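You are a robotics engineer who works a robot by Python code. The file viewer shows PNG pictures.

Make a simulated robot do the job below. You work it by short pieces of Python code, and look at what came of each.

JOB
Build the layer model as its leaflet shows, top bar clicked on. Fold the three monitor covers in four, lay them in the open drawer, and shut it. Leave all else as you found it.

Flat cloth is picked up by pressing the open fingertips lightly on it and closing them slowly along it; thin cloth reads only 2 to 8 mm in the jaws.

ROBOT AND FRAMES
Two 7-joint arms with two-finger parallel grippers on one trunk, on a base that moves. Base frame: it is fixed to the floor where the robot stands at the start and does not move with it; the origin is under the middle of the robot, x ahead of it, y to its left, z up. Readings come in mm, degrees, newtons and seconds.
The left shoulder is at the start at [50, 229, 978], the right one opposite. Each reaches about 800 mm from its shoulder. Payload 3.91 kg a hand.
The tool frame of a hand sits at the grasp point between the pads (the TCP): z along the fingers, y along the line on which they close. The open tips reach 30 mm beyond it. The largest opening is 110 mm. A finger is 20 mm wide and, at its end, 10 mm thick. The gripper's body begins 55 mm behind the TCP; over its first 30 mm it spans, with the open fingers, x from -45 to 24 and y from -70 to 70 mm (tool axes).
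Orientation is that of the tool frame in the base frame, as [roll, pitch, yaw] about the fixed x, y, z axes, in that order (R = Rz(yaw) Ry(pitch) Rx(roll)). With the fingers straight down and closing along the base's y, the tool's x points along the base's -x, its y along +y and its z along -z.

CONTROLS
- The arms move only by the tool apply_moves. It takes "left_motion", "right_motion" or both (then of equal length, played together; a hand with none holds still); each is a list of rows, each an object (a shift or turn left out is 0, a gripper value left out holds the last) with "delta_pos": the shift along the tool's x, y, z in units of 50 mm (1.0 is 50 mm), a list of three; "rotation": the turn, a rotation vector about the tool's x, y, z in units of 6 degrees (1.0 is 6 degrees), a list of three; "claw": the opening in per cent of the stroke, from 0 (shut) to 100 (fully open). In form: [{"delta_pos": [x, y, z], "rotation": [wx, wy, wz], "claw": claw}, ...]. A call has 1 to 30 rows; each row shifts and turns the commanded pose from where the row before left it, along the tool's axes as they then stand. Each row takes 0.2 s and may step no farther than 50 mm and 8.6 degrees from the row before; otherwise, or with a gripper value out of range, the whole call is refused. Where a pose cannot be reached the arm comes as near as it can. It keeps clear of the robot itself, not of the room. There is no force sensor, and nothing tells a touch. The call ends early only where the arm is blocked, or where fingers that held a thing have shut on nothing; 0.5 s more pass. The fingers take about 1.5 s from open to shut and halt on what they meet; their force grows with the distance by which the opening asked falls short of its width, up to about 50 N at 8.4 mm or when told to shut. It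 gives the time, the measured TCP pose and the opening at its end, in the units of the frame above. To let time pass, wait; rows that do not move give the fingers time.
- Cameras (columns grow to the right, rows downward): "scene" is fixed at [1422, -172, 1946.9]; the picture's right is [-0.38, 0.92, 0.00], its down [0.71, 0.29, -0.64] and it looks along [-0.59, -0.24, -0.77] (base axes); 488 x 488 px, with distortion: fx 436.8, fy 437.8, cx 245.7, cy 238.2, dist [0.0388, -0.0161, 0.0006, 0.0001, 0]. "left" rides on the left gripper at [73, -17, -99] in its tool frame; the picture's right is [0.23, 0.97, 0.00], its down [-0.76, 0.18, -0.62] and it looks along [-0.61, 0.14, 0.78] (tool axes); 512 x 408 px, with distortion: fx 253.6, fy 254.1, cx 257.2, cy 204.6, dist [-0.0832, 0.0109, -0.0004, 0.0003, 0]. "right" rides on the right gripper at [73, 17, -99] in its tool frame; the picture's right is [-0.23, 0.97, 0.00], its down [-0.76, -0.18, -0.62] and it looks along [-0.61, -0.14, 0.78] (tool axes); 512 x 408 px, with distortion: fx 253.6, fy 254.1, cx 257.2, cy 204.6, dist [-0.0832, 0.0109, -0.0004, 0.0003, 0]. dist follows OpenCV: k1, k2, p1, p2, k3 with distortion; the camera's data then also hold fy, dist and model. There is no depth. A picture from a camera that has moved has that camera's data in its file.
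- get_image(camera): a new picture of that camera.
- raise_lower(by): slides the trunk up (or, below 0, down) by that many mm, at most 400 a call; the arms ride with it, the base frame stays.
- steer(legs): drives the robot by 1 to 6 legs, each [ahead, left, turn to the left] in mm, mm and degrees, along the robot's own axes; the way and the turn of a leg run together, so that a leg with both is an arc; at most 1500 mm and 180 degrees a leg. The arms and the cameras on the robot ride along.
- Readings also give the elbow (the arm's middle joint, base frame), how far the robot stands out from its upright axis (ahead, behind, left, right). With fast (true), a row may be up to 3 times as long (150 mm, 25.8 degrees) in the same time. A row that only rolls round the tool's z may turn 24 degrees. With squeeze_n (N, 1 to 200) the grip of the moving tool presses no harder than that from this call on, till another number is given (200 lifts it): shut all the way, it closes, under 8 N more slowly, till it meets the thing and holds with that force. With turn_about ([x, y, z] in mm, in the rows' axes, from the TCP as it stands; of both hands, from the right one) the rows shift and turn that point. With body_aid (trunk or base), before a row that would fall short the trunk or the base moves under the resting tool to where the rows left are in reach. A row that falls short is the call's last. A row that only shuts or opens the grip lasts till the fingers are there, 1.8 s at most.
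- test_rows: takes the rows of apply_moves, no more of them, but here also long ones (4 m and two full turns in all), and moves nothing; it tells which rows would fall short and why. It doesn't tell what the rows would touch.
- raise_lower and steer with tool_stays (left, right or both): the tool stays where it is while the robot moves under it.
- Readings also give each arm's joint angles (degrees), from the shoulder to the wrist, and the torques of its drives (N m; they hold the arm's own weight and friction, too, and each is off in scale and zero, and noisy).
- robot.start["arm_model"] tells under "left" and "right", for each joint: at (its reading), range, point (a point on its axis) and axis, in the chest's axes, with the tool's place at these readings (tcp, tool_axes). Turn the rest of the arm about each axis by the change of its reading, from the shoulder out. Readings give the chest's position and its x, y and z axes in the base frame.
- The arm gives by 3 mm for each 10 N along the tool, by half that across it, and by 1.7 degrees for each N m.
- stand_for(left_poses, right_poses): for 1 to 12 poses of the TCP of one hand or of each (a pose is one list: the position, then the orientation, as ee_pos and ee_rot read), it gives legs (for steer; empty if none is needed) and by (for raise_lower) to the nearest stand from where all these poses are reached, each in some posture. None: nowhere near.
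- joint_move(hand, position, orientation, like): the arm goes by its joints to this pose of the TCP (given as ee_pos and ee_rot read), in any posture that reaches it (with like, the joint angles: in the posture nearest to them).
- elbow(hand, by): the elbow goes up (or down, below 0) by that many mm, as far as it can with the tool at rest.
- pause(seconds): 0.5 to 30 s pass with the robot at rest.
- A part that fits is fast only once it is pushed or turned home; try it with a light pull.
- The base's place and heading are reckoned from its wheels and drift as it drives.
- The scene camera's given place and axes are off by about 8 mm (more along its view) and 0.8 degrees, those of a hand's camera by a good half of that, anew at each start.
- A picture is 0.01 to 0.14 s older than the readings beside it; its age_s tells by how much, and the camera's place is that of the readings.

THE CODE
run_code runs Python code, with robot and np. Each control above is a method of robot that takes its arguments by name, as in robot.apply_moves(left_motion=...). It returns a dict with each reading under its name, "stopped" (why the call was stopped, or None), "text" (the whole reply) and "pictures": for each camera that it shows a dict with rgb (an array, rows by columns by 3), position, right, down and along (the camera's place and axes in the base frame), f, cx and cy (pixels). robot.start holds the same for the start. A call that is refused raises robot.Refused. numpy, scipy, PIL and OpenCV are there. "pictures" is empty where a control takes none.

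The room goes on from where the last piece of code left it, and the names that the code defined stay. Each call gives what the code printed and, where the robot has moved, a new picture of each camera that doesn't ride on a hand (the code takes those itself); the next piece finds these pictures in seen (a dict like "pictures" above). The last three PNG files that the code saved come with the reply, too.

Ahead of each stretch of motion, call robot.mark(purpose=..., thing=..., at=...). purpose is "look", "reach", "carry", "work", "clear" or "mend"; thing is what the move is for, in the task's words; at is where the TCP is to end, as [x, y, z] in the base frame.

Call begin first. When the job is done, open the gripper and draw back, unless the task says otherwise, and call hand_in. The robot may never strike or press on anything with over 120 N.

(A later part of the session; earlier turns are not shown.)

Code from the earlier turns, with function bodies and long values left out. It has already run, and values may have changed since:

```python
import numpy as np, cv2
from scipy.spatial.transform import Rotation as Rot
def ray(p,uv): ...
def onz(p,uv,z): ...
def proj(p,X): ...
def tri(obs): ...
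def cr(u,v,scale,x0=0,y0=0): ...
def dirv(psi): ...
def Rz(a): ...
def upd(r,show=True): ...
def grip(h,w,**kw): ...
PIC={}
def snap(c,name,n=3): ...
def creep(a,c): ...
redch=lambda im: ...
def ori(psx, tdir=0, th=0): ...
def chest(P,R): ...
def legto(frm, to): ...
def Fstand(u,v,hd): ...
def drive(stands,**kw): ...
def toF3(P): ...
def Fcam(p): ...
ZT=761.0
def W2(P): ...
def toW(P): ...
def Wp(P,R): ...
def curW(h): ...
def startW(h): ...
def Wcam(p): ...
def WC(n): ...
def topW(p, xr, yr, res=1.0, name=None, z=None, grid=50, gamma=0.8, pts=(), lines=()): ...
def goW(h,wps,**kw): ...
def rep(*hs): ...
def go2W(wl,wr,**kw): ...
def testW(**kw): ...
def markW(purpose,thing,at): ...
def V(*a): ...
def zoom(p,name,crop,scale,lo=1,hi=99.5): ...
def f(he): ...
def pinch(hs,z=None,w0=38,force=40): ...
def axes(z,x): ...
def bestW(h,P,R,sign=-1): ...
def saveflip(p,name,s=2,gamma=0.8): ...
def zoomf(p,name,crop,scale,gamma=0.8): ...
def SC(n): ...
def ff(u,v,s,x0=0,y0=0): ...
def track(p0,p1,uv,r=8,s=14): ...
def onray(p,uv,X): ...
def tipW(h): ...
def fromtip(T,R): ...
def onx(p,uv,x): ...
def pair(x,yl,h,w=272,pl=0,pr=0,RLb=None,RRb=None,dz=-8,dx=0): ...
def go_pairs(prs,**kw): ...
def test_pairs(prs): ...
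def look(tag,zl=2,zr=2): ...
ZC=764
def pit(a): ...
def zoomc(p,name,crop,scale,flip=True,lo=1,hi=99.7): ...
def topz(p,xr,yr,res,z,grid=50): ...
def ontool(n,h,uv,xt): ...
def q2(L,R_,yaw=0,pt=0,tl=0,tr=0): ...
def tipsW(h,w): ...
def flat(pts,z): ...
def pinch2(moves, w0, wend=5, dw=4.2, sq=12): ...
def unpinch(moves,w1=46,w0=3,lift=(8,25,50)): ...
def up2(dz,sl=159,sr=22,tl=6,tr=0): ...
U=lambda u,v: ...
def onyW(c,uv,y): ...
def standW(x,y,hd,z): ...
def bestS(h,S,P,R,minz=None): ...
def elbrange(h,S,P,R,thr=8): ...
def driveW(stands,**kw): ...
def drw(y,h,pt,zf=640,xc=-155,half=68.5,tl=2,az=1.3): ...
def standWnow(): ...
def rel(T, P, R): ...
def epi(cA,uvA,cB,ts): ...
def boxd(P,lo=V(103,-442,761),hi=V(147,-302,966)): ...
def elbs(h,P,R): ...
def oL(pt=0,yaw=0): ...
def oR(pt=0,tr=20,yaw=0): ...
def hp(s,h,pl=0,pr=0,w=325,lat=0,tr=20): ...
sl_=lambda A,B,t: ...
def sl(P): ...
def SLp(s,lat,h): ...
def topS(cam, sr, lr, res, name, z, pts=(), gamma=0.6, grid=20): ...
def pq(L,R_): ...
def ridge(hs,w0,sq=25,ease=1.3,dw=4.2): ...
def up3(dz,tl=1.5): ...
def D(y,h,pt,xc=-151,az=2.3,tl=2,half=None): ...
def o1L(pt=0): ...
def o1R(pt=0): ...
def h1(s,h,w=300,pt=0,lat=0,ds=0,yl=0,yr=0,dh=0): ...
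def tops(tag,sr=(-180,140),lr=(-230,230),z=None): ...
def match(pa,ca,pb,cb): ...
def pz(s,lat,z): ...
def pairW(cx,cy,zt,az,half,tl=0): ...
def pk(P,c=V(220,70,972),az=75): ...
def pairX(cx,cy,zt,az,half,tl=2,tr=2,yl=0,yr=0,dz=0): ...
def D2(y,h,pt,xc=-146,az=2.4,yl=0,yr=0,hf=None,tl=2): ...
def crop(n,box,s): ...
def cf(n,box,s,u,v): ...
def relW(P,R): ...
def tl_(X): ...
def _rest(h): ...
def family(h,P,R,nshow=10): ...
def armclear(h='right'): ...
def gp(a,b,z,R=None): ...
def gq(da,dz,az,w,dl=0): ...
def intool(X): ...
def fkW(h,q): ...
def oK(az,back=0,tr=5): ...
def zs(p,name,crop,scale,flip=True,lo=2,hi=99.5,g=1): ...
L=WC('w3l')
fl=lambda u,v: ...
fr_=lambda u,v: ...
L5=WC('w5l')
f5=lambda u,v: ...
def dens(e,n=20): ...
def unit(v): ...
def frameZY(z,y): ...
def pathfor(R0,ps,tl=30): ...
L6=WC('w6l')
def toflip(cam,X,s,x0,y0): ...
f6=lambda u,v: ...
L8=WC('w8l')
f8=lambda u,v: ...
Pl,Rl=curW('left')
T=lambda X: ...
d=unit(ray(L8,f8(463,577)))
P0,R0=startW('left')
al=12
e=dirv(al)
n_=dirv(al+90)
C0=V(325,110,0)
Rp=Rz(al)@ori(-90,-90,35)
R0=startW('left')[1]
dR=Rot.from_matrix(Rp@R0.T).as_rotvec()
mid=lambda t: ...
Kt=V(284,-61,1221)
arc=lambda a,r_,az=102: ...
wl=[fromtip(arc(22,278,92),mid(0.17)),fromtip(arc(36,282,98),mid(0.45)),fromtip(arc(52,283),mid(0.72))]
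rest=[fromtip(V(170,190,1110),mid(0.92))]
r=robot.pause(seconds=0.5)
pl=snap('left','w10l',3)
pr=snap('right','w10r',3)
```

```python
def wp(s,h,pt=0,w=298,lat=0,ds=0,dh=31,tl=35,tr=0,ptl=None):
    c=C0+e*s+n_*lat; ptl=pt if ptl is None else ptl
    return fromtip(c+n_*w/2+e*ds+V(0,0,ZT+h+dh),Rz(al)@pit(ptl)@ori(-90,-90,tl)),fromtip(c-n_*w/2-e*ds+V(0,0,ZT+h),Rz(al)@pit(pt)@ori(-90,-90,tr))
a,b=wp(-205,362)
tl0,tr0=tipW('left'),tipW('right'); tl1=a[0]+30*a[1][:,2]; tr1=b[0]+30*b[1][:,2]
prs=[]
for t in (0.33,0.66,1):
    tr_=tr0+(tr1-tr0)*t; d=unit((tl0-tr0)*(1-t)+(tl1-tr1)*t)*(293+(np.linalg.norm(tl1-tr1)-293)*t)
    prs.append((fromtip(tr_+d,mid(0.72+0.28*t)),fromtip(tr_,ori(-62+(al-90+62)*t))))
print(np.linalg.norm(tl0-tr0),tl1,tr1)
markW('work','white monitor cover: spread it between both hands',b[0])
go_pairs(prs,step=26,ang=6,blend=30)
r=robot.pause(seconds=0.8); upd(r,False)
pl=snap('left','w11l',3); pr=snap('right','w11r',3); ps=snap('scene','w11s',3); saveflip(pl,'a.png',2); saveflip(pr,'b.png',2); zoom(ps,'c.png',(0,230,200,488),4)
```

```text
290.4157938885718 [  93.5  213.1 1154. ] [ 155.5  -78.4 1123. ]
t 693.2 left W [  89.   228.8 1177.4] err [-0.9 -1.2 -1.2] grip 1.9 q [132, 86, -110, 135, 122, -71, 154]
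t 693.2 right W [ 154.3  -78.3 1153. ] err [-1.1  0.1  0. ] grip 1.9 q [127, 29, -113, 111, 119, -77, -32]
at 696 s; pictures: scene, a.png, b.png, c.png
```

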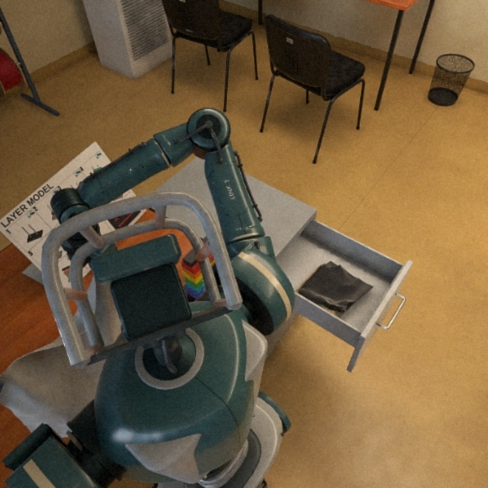

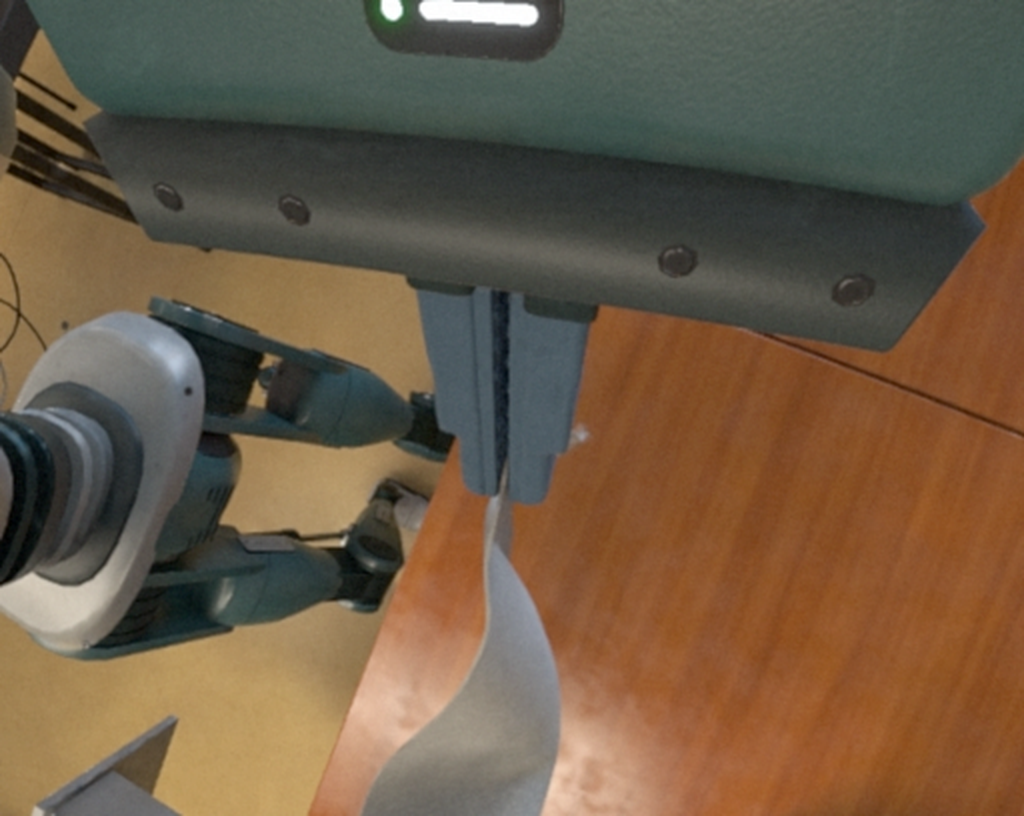

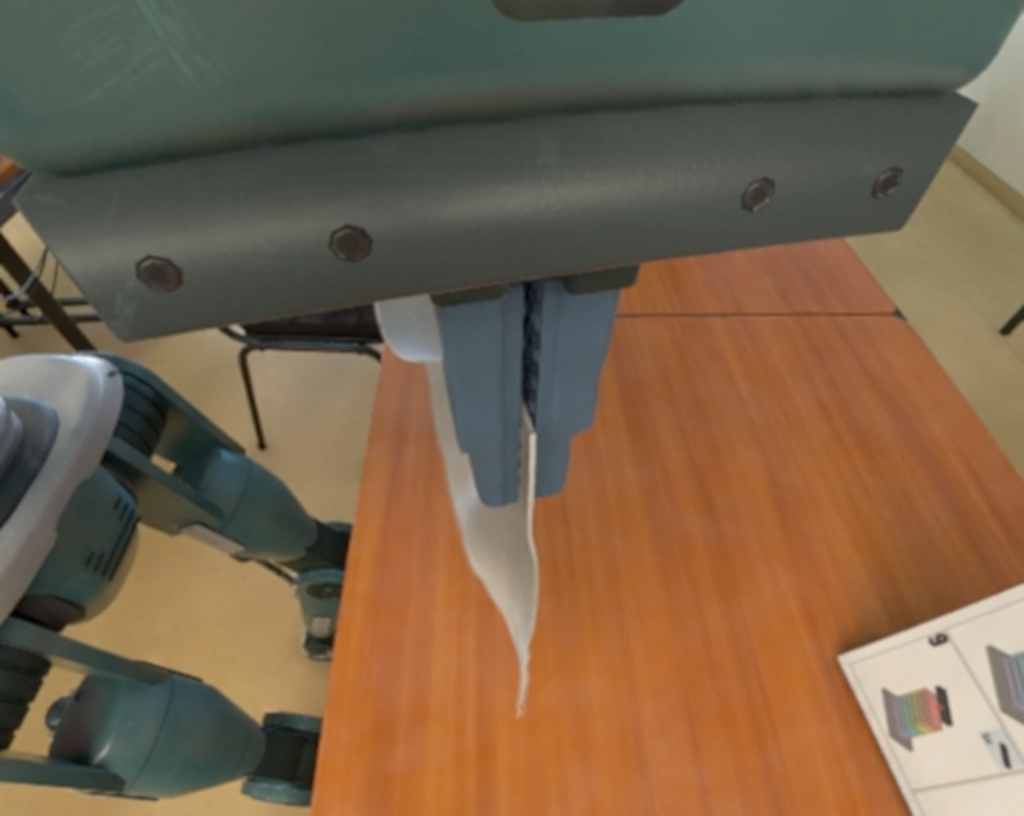

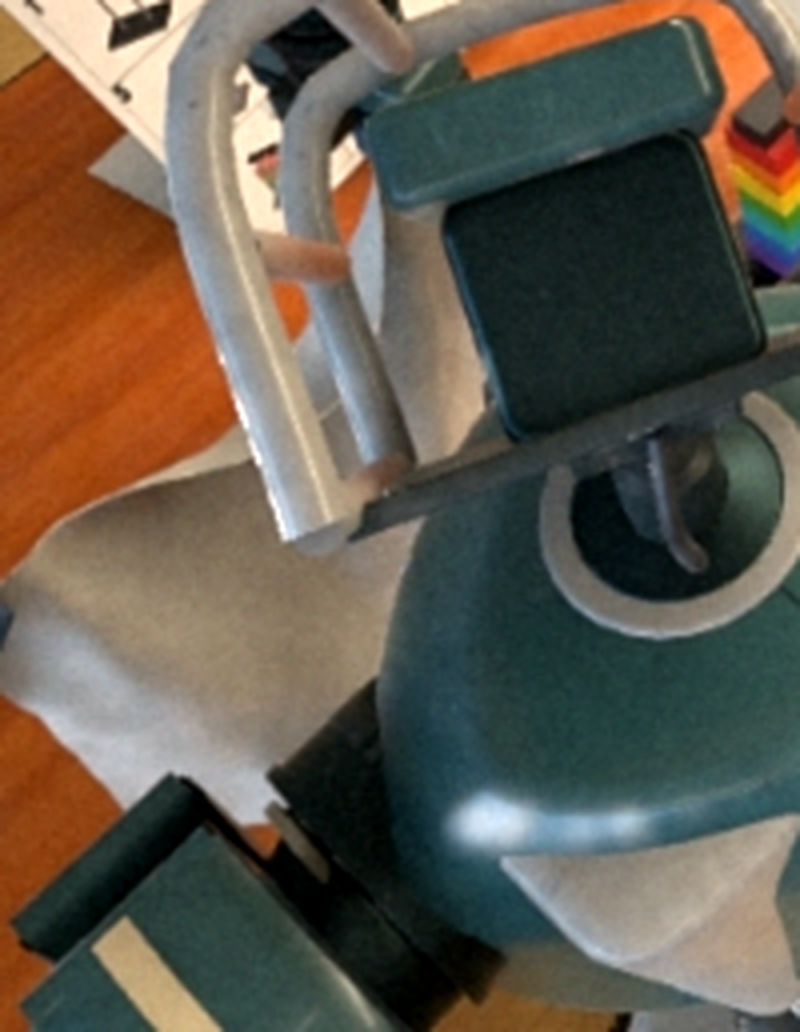

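```python
La=WC('w11l'); Ra=WC('w11r'); Sa=SC('w11s')
g2=lambda u,v:np.array(ff(u,v,2)); gs=lambda u,v:np.array(cr(u,v,4,0,230))
sl=lambda X:np.array([(X-C0)@e,(X-C0)@n_,X[2]-ZT]).round()
print('tips',sl(tipW('left')),sl(tipW('right')), 'scene px of left tip',(np.array(proj(Sa,tipW('left'))[0])-[0,230]+0.5)*4)
es=dens([(0,585),(25,550),(60,520),(120,495),(180,477),(250,460)],20)
for b in [(487,560),(487,620),(475,665),(445,708),(405,745),(378,778),(363,812)]:
    c=[]
    for a in es:
        X,res=tri([(Sa,gs(*a)),(La,g2(*b))]); c.append((np.abs(np.array(res)).sum(),X,a))
    c.sort(key=lambda q:q[0]); print(b,round(c[0][0],1),sl(c[0][1]),c[0][2].round())
# hem corners
for h in (20,40,60): print(h,'O',sl(onz(Ra,g2(520,716),ZT+h)),'Kp',sl(onz(La,g2(582,433),ZT+h)),sl(onz(Sa,gs(255,828),ZT+h)))
for b in [(375,305),(385,345),(410,360),(438,360)]:
    print(b,[sl(onz(Ra,g2(*b),ZT+h)) for h in (330,350,370)])
```

```text
tips [-205.  149.  393.] [-205. -149.  362.] scene px of left tip [  7.  634.9]
(487, 560) 0.2 [-204.  129.  421.] [ 11. 569.]
(487, 620) 0.3 [-202.  114.  418.] [ 36. 541.]
(475, 665) 0.1 [-203.  101.  416.] [ 60. 520.]
(445, 708) 0.3 [-209.   83.  407.] [105. 501.]
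(405, 745) 0.0 [-220.   64.  398.] [159. 483.]
(378, 778) 0.1 [-233.   33.  373.] [240. 463.]
(363, 812) 10.0 [-236.   28.  377.] [250. 460.]
20 O [-203. -174.   20.] Kp [-180.  170.   20.] [-186.  135.   20.]
40 O [-204. -176.   40.] Kp [-180.  169.   40.] [-195.  137.   40.]
60 O [-205. -178.   60.] Kp [-180.  169.   60.] [-205.  139.   60.]
(375, 305) [array([-245.,  -24.,  330.]), array([-242.,  -49.,  350.]), array([-240.,  -73.,  370.])]
(385, 345) [array([-242.,  -53.,  330.]), array([-240.,  -74.,  350.]), array([-238.,  -95.,  370.])]
(410, 360) [array([-232.,  -64.,  330.]), array([-231.,  -84.,  350.]), array([-230., -104.,  370.])]
(438, 360) [array([-220.,  -67.,  330.]), array([-221.,  -87.,  350.]), array([-221., -106.,  370.])]
at 696 s; pictures: none, as the robot has not moved
```

```python
go_pairs([wp(-200,360,w=330,tl=22,dh=30)],step=10,ang=4)
r=robot.pause(seconds=0.8); upd(r,False)
pl=snap('left','w12l',3); pr=snap('right','w12r',3); ps=snap('scene','w12s',3); saveflip(pl,'a.png',2); saveflip(pr,'b.png',2); zoom(ps,'c.png',(0,230,200,488),4)
```

```text
t 697.2 left W [  92.9  239.  1177.3] err [ 0.2 -1.8 -1.5] grip 1.9 q [136, 78, -113, 133, 120, -79, 159]
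t 697.2 right W [ 163.2  -93.4 1151.7] err [-0.5 -0.4  0.7] grip 1.9 q [127, 31, -113, 110, 118, -78, -34]
at 698 s; pictures: scene, a.png, b.png, c.png
```

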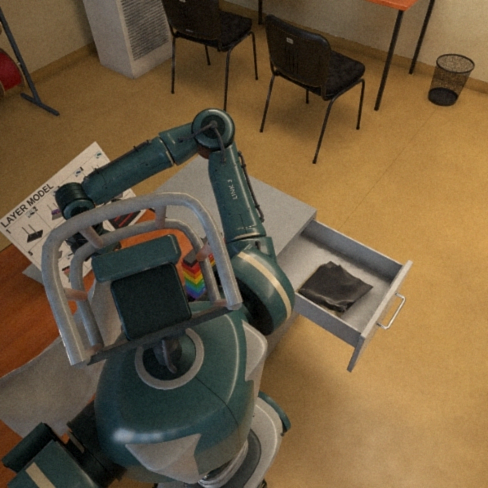

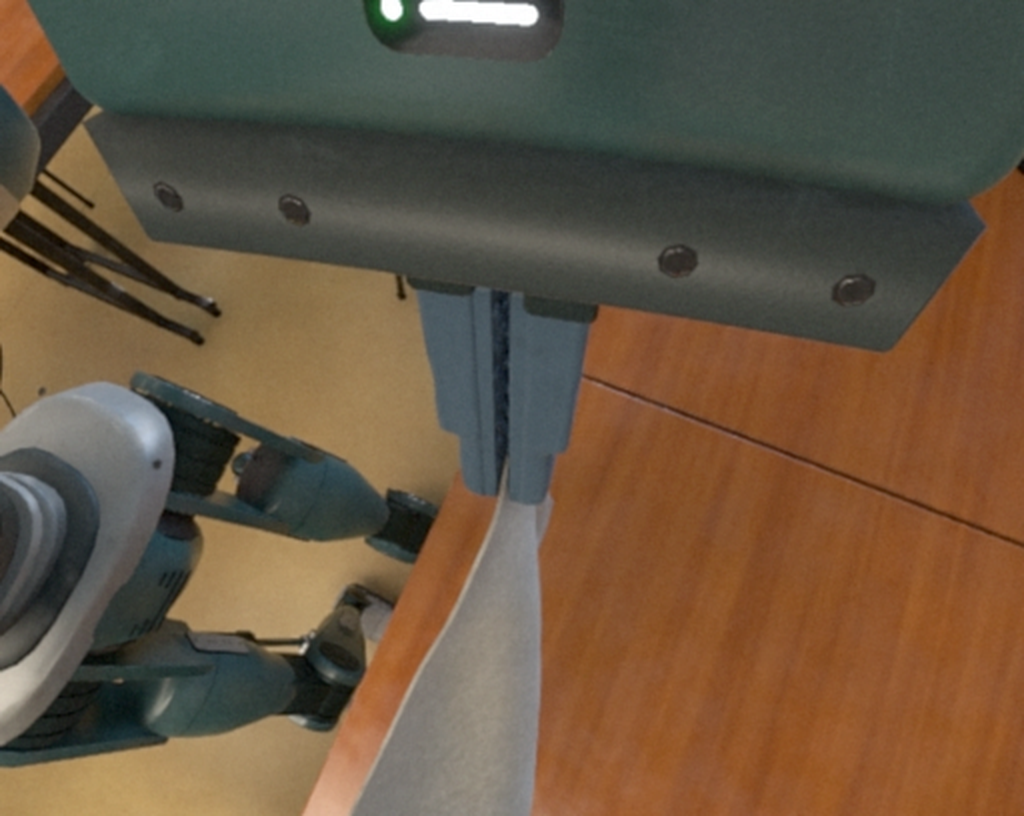

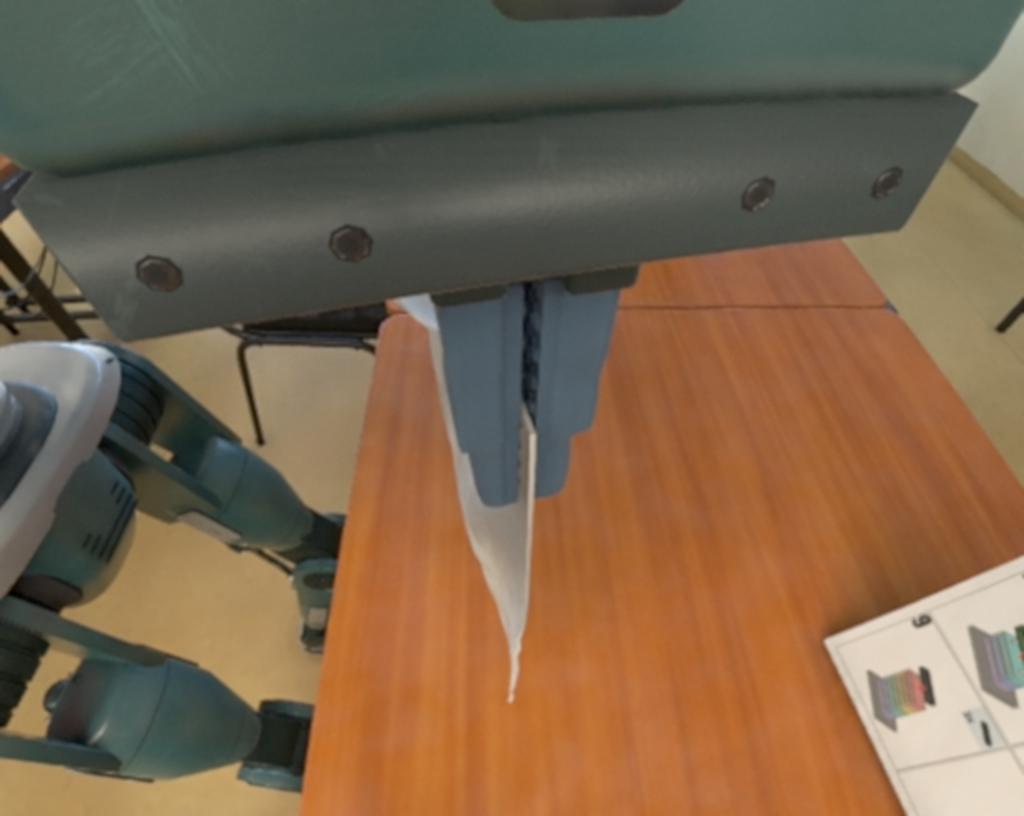

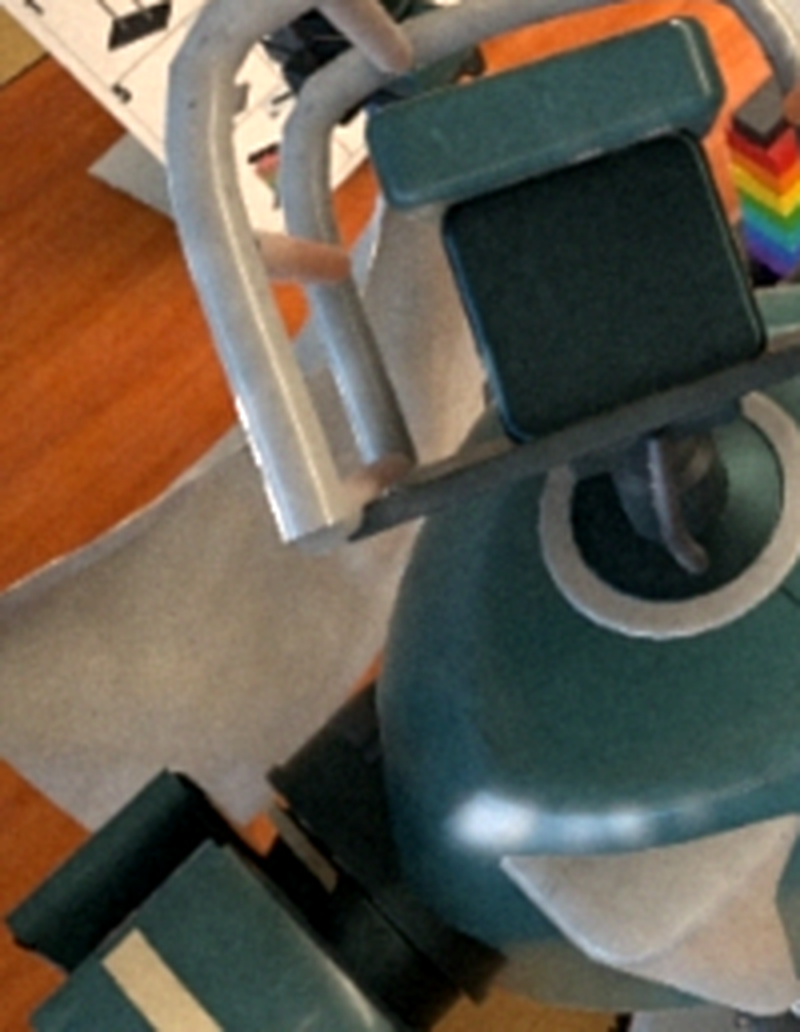

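```python
Sa=SC('w12s')
for a in [(245,825),(310,745),(383,672)]:
    d=ray(Sa,gs(*a)); o=np.array(Sa['position']); 
    print([sl(o+d*((s_-(o-C0)@e)/(d@e))) for s_ in (-200,-190)])
prs=[wp(-194,332,w=333,tl=22),wp(-150,307,w=334,tl=22),wp(-105,280,w=335,tl=22),wp(-50,222,4,w=335,tl=22),wp(8,160,10,w=335,tl=22)]
fut=[wp(-70,90,30,w=335,tl=22),wp(-125,15,45,w=335,tl=22)]
print(testW(left=[p[0] for p in prs+fut],right=[p[1] for p in prs+fut]))
```

```text
[array([-200.,  140.,   64.]), array([-190.,  138.,   43.])]
[array([-200.,   85.,   52.]), array([-190.,   82.,   31.])]
[array([-200.,   24.,   23.]), array([-190.,   20.,    2.])]
every row is in reach
at 698 s; pictures: scene
```

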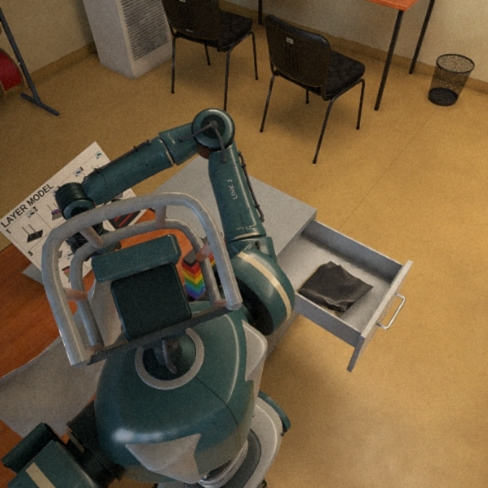

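```python
prs=[wp(-190,345,w=333,tl=22),wp(-112,301,w=334,tl=22),wp(-80,277,w=335,tl=22),wp(-30,222,4,w=335,tl=22),wp(12,172,10,w=335,tl=22)]
markW('work','white monitor cover: lay its lower half and fold',prs[-1][1][0])
go_pairs(prs,step=24,ang=5,blend=20)
print(armclear())
pl=snap('left','w13l',3); pr=snap('right','w13r',3); ps=snap('scene','w13s',3); saveflip(pl,'a.png',2); saveflip(pr,'b.png',2); zoom(ps,'c.png',(0,230,200,488),4)
```

```text
t 701.9 left W [295.7 285.1 990.9] err [ 0.9 -1.2 -0.5] grip 1.9 q [104, 58, -123, 96, 106, -46, 130]
t 701.9 right W [366.3 -52.6 963.7] err [-0.2 -0.1  1.2] grip 1.9 q [96, 8, -121, 61, 105, -59, -54]
(array([ 122., -244., 1260.]), 287)
at 702 s; pictures: scene, a.png, b.png, c.png
```

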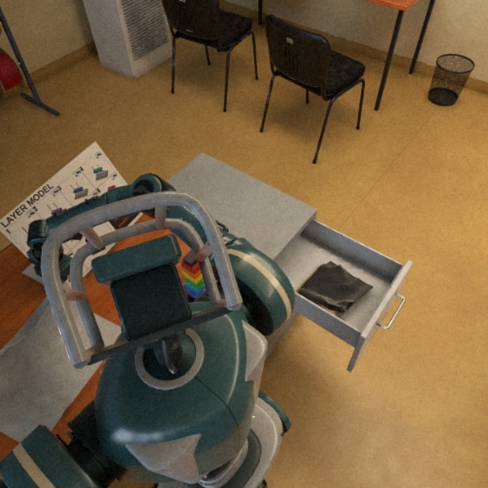

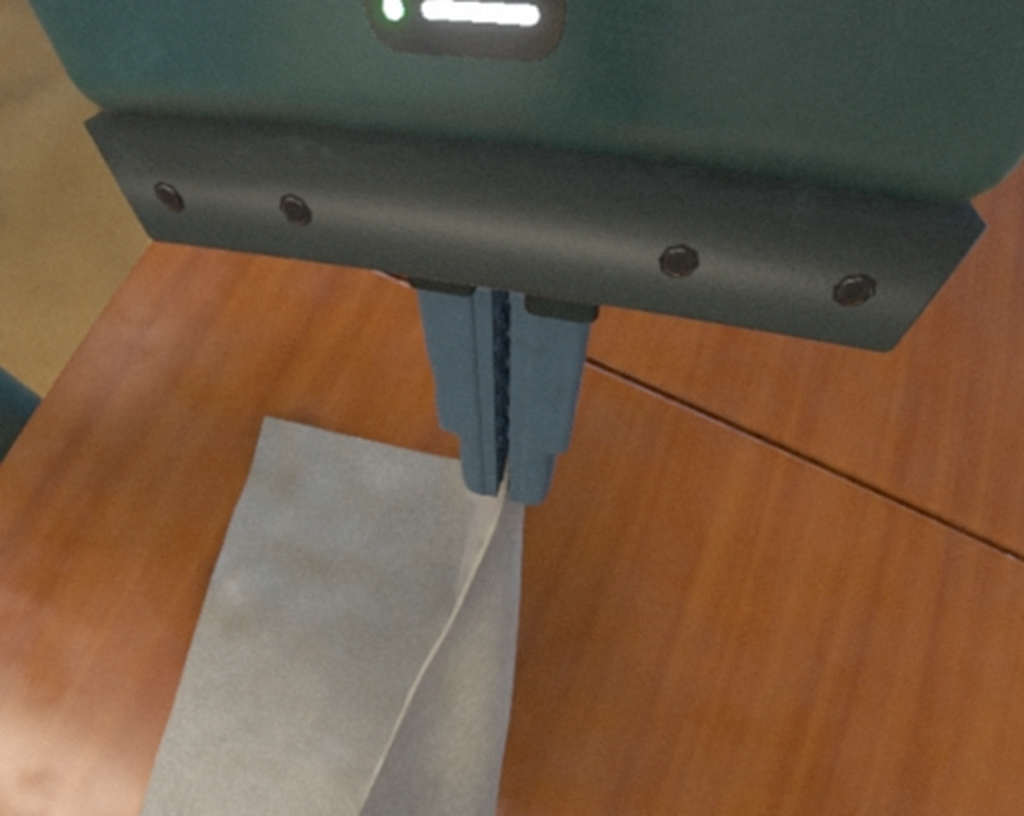

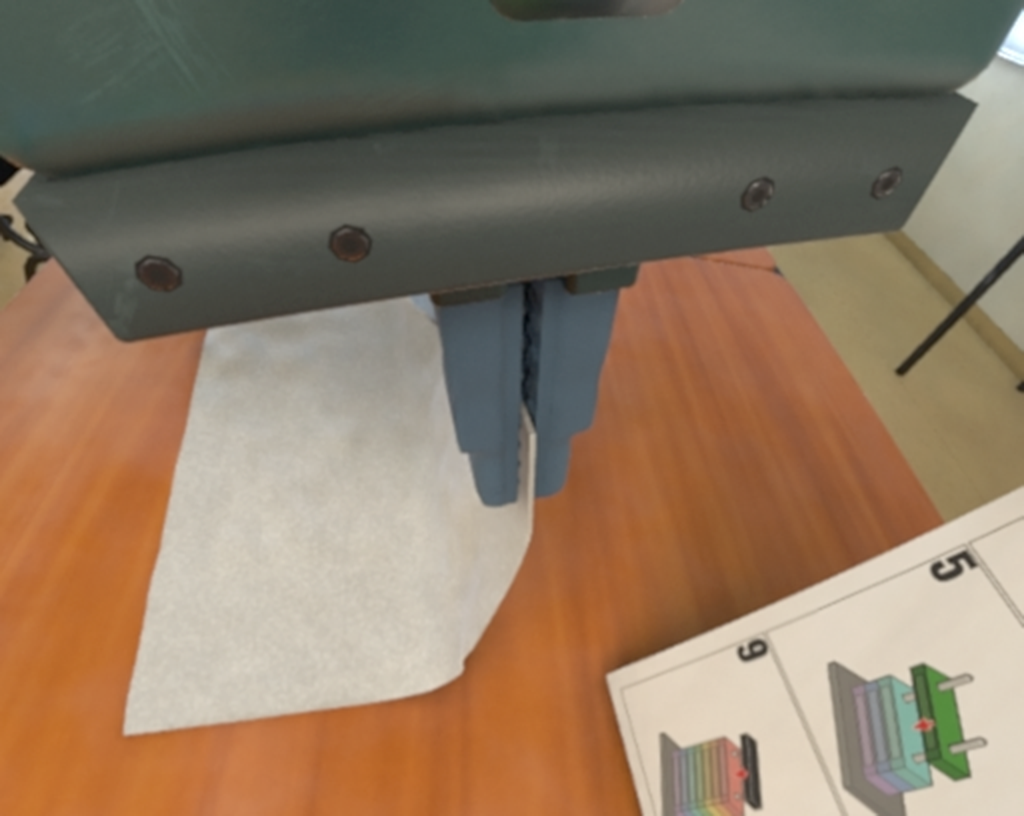

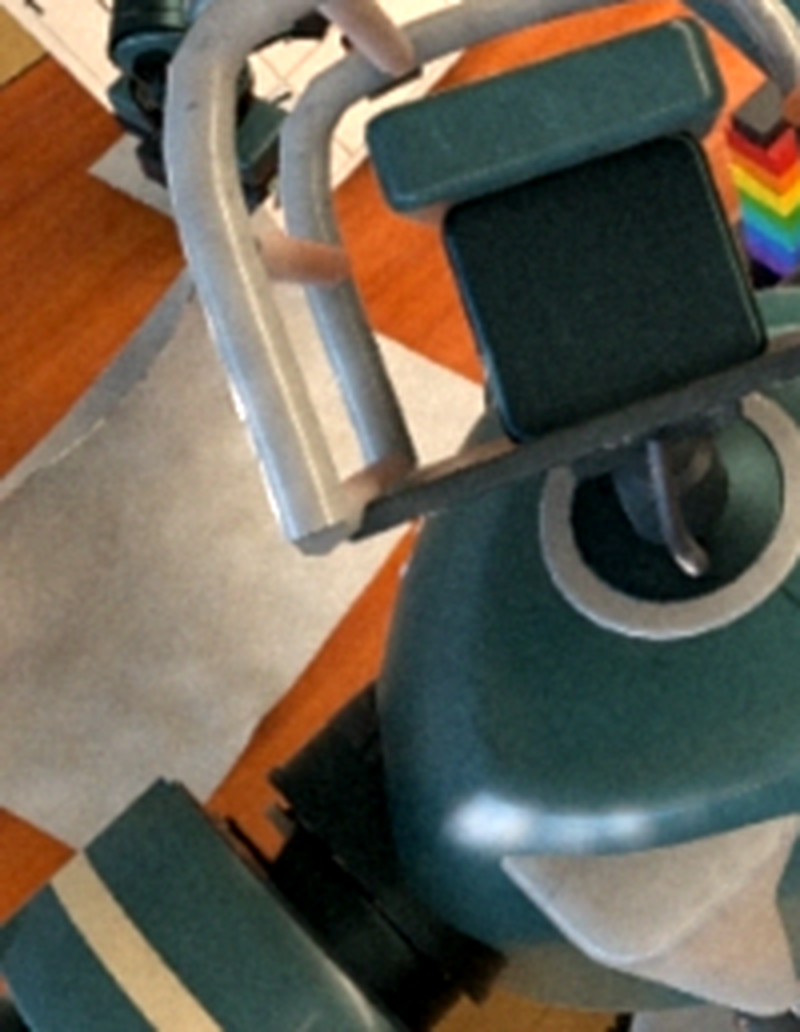

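```python
La=WC('w13l'); Ra=WC('w13r')
print('Kp',sl(onz(La,g2(265,417),ZC)),[sl(onz(La,g2(*q),ZC)) for q in [(460,459),(215,570),(140,812)]])
print('O',sl(onz(Ra,g2(124,736),ZC)),[sl(onz(Ra,g2(*q),ZC)) for q in [(400,698),(165,520),(207,332)]])
print('tips',sl(tipW('left')),sl(tipW('right')))
# where the right corner sits in the fingers
Pr,Rr2=curW('right')
for q in [(526,405),(537,432),(532,530)]:
    d=Rr2.T@ray(Ra,g2(*q)); o=Rr2.T@(np.array(Ra['position'])-Pr); print((o-d*o[1]/d[1]).round())
Pl,Rl=curW('left')
for q in [(507,460),(500,500)]:
    d=Rl.T@ray(La,g2(*q)); o=Rl.T@(np.array(La['position'])-Pl); print('L',[(o+d*(x-o[0])/d[0]).round() for x in (10,0)])
family('right',*wp(-118,14,45,w=335)[1],nshow=6)
```

```text
Kp [-147.  193.    3.] [array([ -9., 195.,   3.]), array([-147.,   88.,    3.]), array([-148.,  -59.,    3.])]
O [-151. -185.    3.] [array([ -23., -189.,    3.]), array([-149.,  -71.,    3.]), array([-147.,   94.,    3.])]
tips [ 12. 167. 203.] [  12. -168.  172.]
[  9.   0. -13.]
[ 18.   0. -15.]
[19.  0. 27.]
L [array([10., -2.,  8.]), array([ 0.,  1., 24.])]
L [array([10.,  0., 30.]), array([ 0.,  3., 49.])]
[-191. -210.  927.] 184 [ -5.   2. -21.  99.  -7. -50. -80.] 25
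[-167. -262.  932.] 171 [  0.  12. -32.  99.  -7. -51. -65.] 35
[-208. -111.  944.] 192 [  -9.  -18.   -4.   99.   -6.  -48. -108.] 5
[ -79. -352.  983.] 120 [ 22.  30. -64.  99.  -5. -54. -31.] 45
[  -2. -371. 1047.] 83 [ 45.  34. -94.  99.  -2. -56.  -5.] 45
[  67. -344. 1118.] 96 [  67.   27. -124.   99.    0.  -56.   20.] 23
at 702 s; pictures: none, as the robot has not moved
```

```python
def wq(s,h,pt,ph,w=335,lat=1,tl=20,ptl=None):
    c=C0+e*s+n_*lat; ptl=pt if ptl is None else ptl; ph=np.radians(ph)
    return fromtip(c+n_*w/2-e*28*np.sin(ph)+V(0,0,ZT+h+28*np.cos(ph)+4),Rz(al)@pit(ptl)@ori(-90,-90,tl)),fromtip(c-n_*w/2+V(0,0,ZT+h),Rz(al)@pit(pt)@ori(-90))
prs=[wq(2,120,18,20),wq(-30,78,30,40),wq(-62,44,38,60)]
markW('work','white monitor cover: first fold',prs[-1][1][0])
go_pairs(prs,step=22,ang=5,blend=20)
print(armclear())
tops('w14',sr=(-200,80),lr=(-240,240)) if False else None
pl=snap('left','w14l',3); pr=snap('right','w14r',3); saveflip(pl,'a.png',2); saveflip(pr,'b.png',2); tops('w14',sr=(-200,80),lr=(-240,240))
```

```text
t 704.7 left W [187.7 261.1 844.6] err [ 1.2 -2.2 -0.6] grip 1.9 q [18, 64, -60, 117, 10, -40, 173]
t 704.7 right W [281.1 -69.5 830.3] err [0.2 0.1 1.7] grip 1.9 q [78, 22, -124, 92, 24, -47, 8]
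(array([  95., -321., 1164.]), 142)
at 705 s; pictures: scene, a.png, b.png, c.png
```

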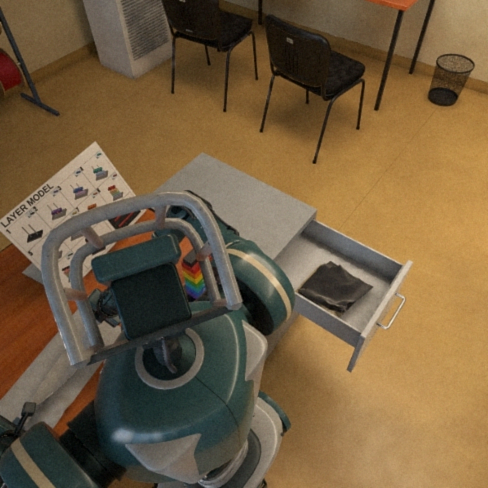

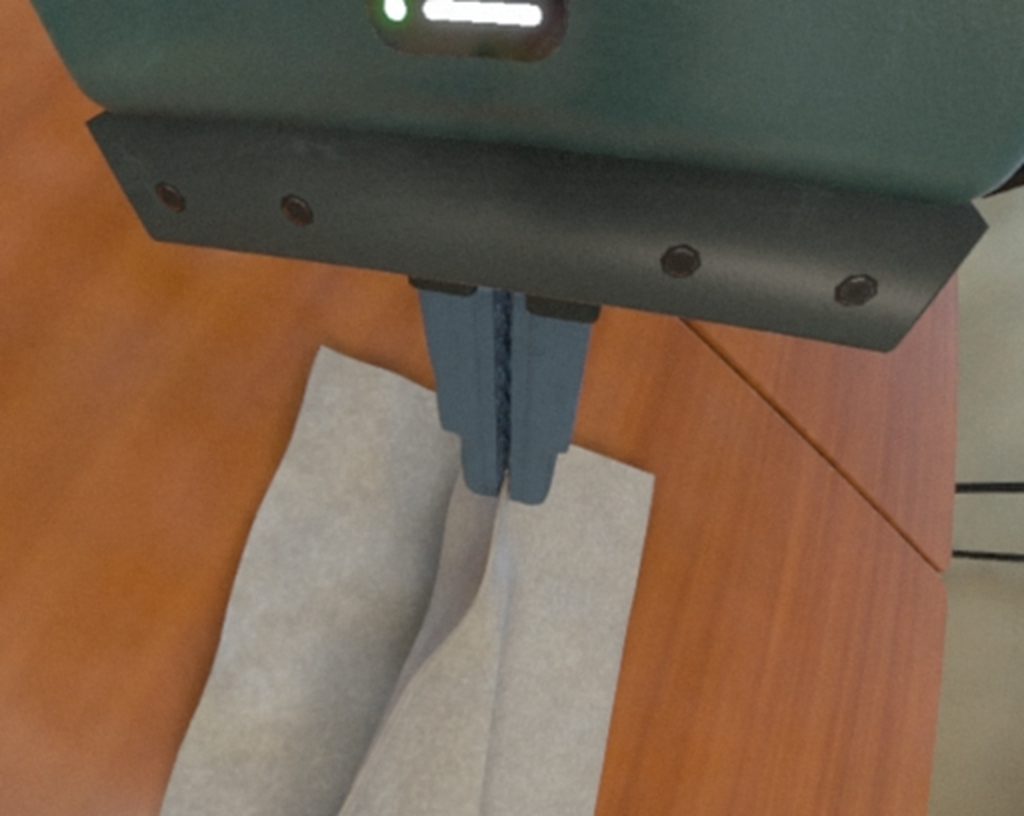

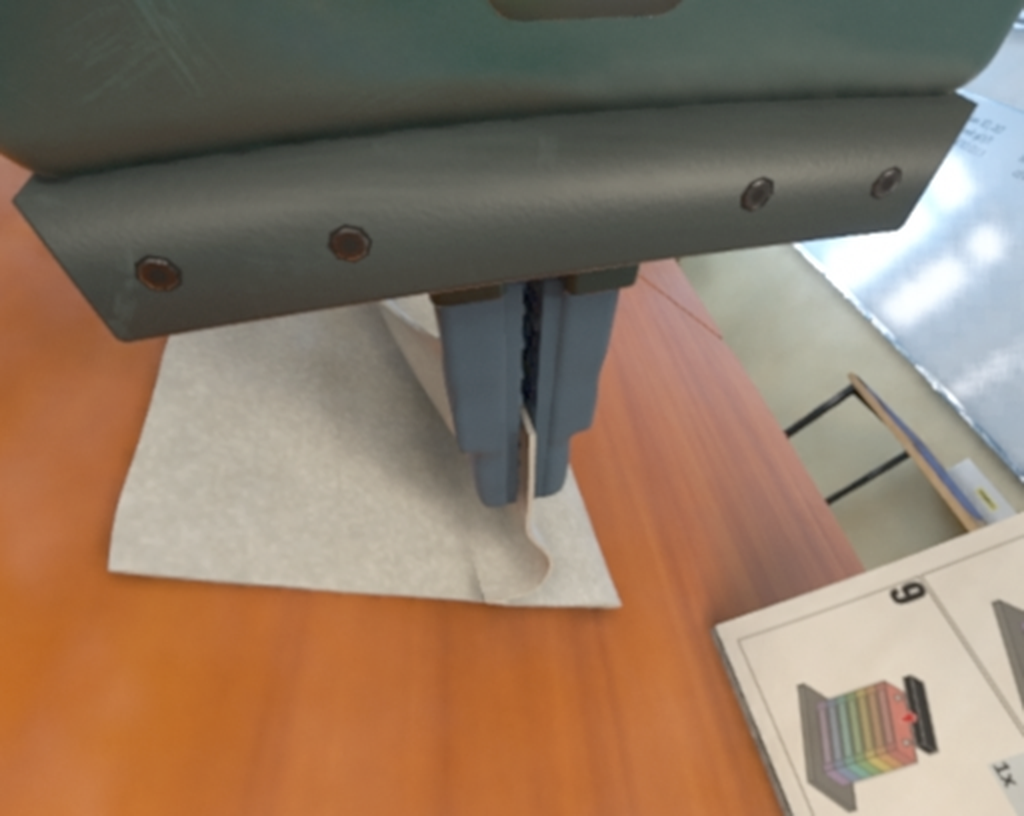

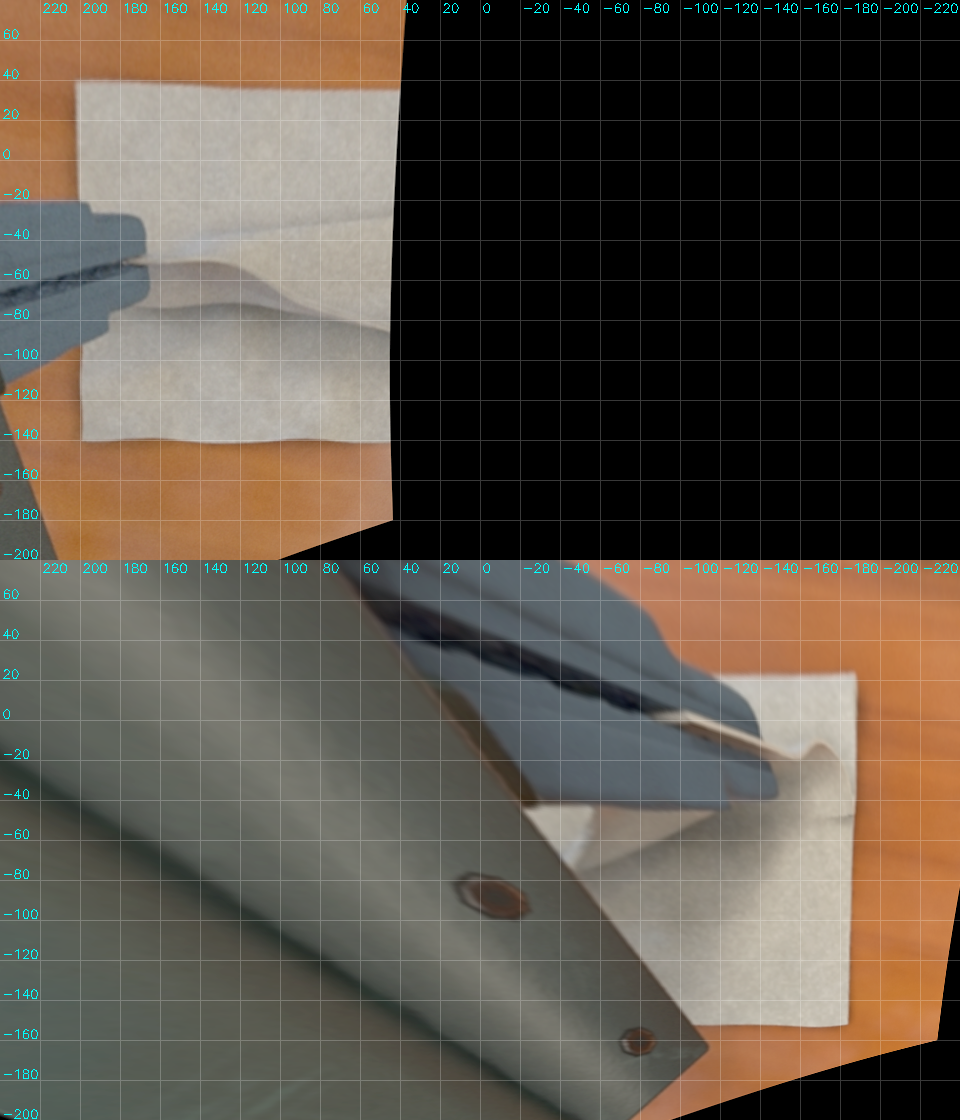

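```python
Ra=WC('w14r'); La=WC('w14l')
zs(PIC['w14r'],'a.png',(220,190,330,320),7,hi=99)
def onlat(cam,uv,lat):
    d=ray(cam,uv); o=np.array(cam['position']); return o+d*((lat-(o-C0)@n_)/(d@n_))
pts=[(537,432),(534,490),(532,525),(540,545),(549,562),(546,580),(530,594),(505,602),(484,600)]
for lat in (-184,-186,-188):
    Xs=np.array([onlat(Ra,g2(*q),lat) for q in pts]); print(lat,[sl(x).tolist() for x in Xs],np.linalg.norm(np.diff(Xs,axis=0),axis=1).sum().round())
print(sl(onz(Ra,g2(620,606),ZC+2)),sl(onz(Ra,g2(484,600),ZC+2)),sl(onz(Ra,g2(110,571),ZC)))
print(sl(onz(La,g2(654,476),ZC+2)),sl(onz(La,g2(321,346),ZC)),sl(tipW('left')),sl(tipW('right')))
```

```text
-184 [[-89.0, -184.0, 81.0], [-74.0, -184.0, 63.0], [-63.0, -184.0, 48.0], [-51.0, -184.0, 38.0], [-39.0, -184.0, 28.0], [-29.0, -184.0, 16.0], [-27.0, -184.0, 4.0], [-33.0, -184.0, -4.0], [-43.0, -184.0, -2.0]] 121.0
-186 [[-91.0, -186.0, 83.0], [-77.0, -186.0, 65.0], [-66.0, -186.0, 51.0], [-55.0, -186.0, 41.0], [-43.0, -186.0, 32.0], [-34.0, -186.0, 20.0], [-31.0, -186.0, 9.0], [-37.0, -186.0, 1.0], [-47.0, -186.0, 2.0]] 117.0
-188 [[-94.0, -188.0, 85.0], [-80.0, -188.0, 68.0], [-69.0, -188.0, 54.0], [-59.0, -188.0, 45.0], [-47.0, -188.0, 36.0], [-38.0, -188.0, 24.0], [-36.0, -188.0, 13.0], [-41.0, -188.0, 6.0], [-51.0, -188.0, 7.0]] 112.0
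[  20. -189.    5.] [ -49. -187.    5.] [-151. -184.    3.]
[ 37. 201.   5.] [-140.  199.    3.] [-86. 169.  62.] [ -62. -166.   44.]
at 705 s; pictures: a.png
```

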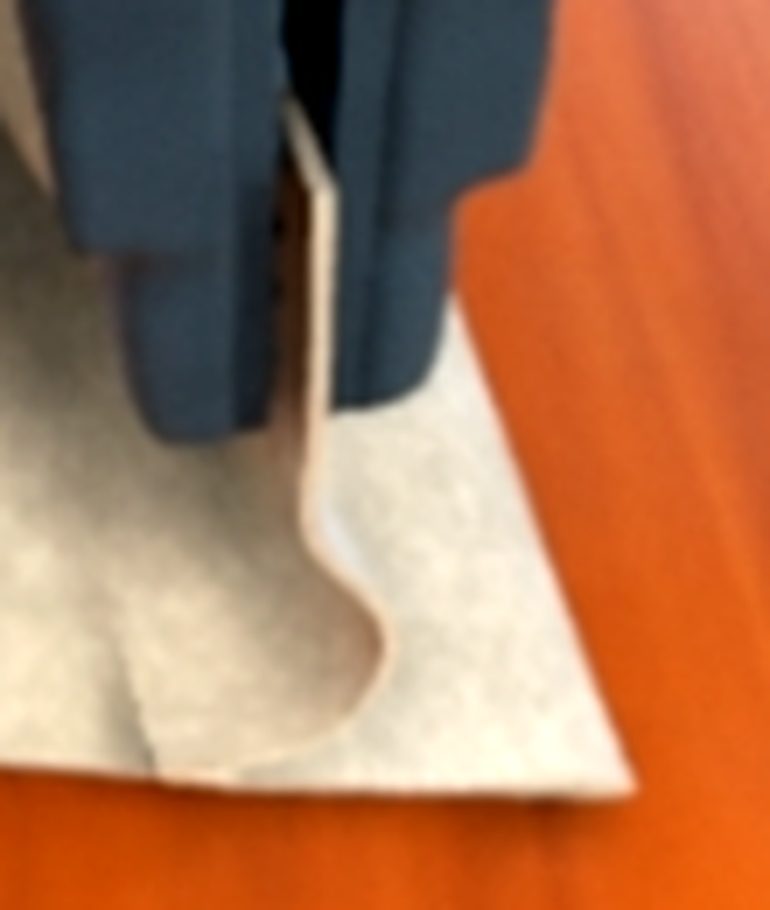

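```python
R13=WC('w13r')
print('bottom',[sl(onz(R13,g2(*q),ZT)) for q in [(608,675),(640,812)]])
X,res=tri([(R13,g2(765,633)),(Ra,g2(925,573))]); print('row line',sl(X),res)
X,res=tri([(R13,g2(608,675)),(Ra,g2(714,626))]); print('corner',sl(X),res)
def wq(s,h,pt,ph,w=335,lat=1,tl=20,ptl=None,yl=0,ds=0):
    c=C0+e*s+n_*lat; ptl=pt if ptl is None else ptl; ph=np.radians(ph)
    return fromtip(c+n_*w/2-e*(28*np.sin(ph)-ds)+V(0,0,ZT+h+28*np.cos(ph)+4),Rz(al+yl)@pit(ptl)@ori(-90,-90,tl)),fromtip(c-n_*w/2+V(0,0,ZT+h),Rz(al)@pit(pt)@ori(-90))
prs=[wq(-25,100,28,35),wq(20,138,16,15),wq(46,132,14,10),wq(44,120,15,12),wq(22,106,20,22),wq(-14,84,28,36),wq(-52,50,36,55)]
fut=[wq(-86,10,40,88)]
print(testW(left=[p[0] for p in prs+fut],right=[p[1] for p in prs+fut]))
```

```text
bottom [array([  92., -200.,    0.]), array([  86., -265.,    0.])]
row line [ 133. -211.   88.] [array([0.7, 1.3]), array([-0.8, -1.2])]
corner [  90. -199.    3.] [array([0.4, 1. ]), array([-0.5, -1.2])]
every row is in reach
at 705 s; pictures: scene
```

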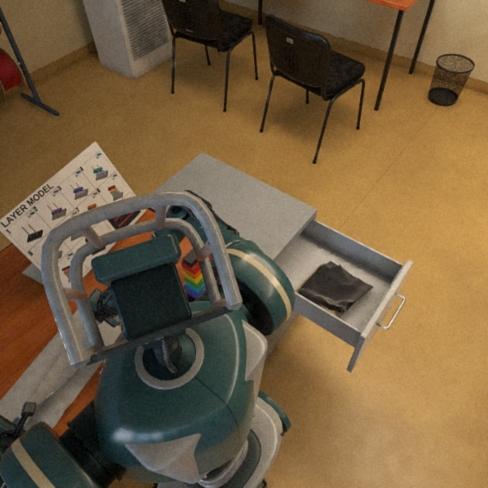

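```python
markW('mend','white monitor cover: move the first fold 15 mm further out',prs[4][1][0])
go_pairs(prs[:5],step=22,ang=5,blend=10)
pl=snap('left','w15l',3); pr=snap('right','w15r',3); saveflip(pl,'a.png',2); saveflip(pr,'b.png',2); tops('w15',sr=(-200,80),lr=(-240,240))
```

```text
t 708.2 left W [290.8 283.6 923.1] err [ 1.2 -1.6 -0.4] grip 1.9 q [40, 57, -52, 100, 64, -60, 135]
t 708.2 right W [371.3 -49.8 897. ] err [0.2 0.6 1.8] grip 1.9 q [88, 10, -120, 64, 86, -47, -42]
at 709 s; pictures: scene, a.png, b.png, c.png
```

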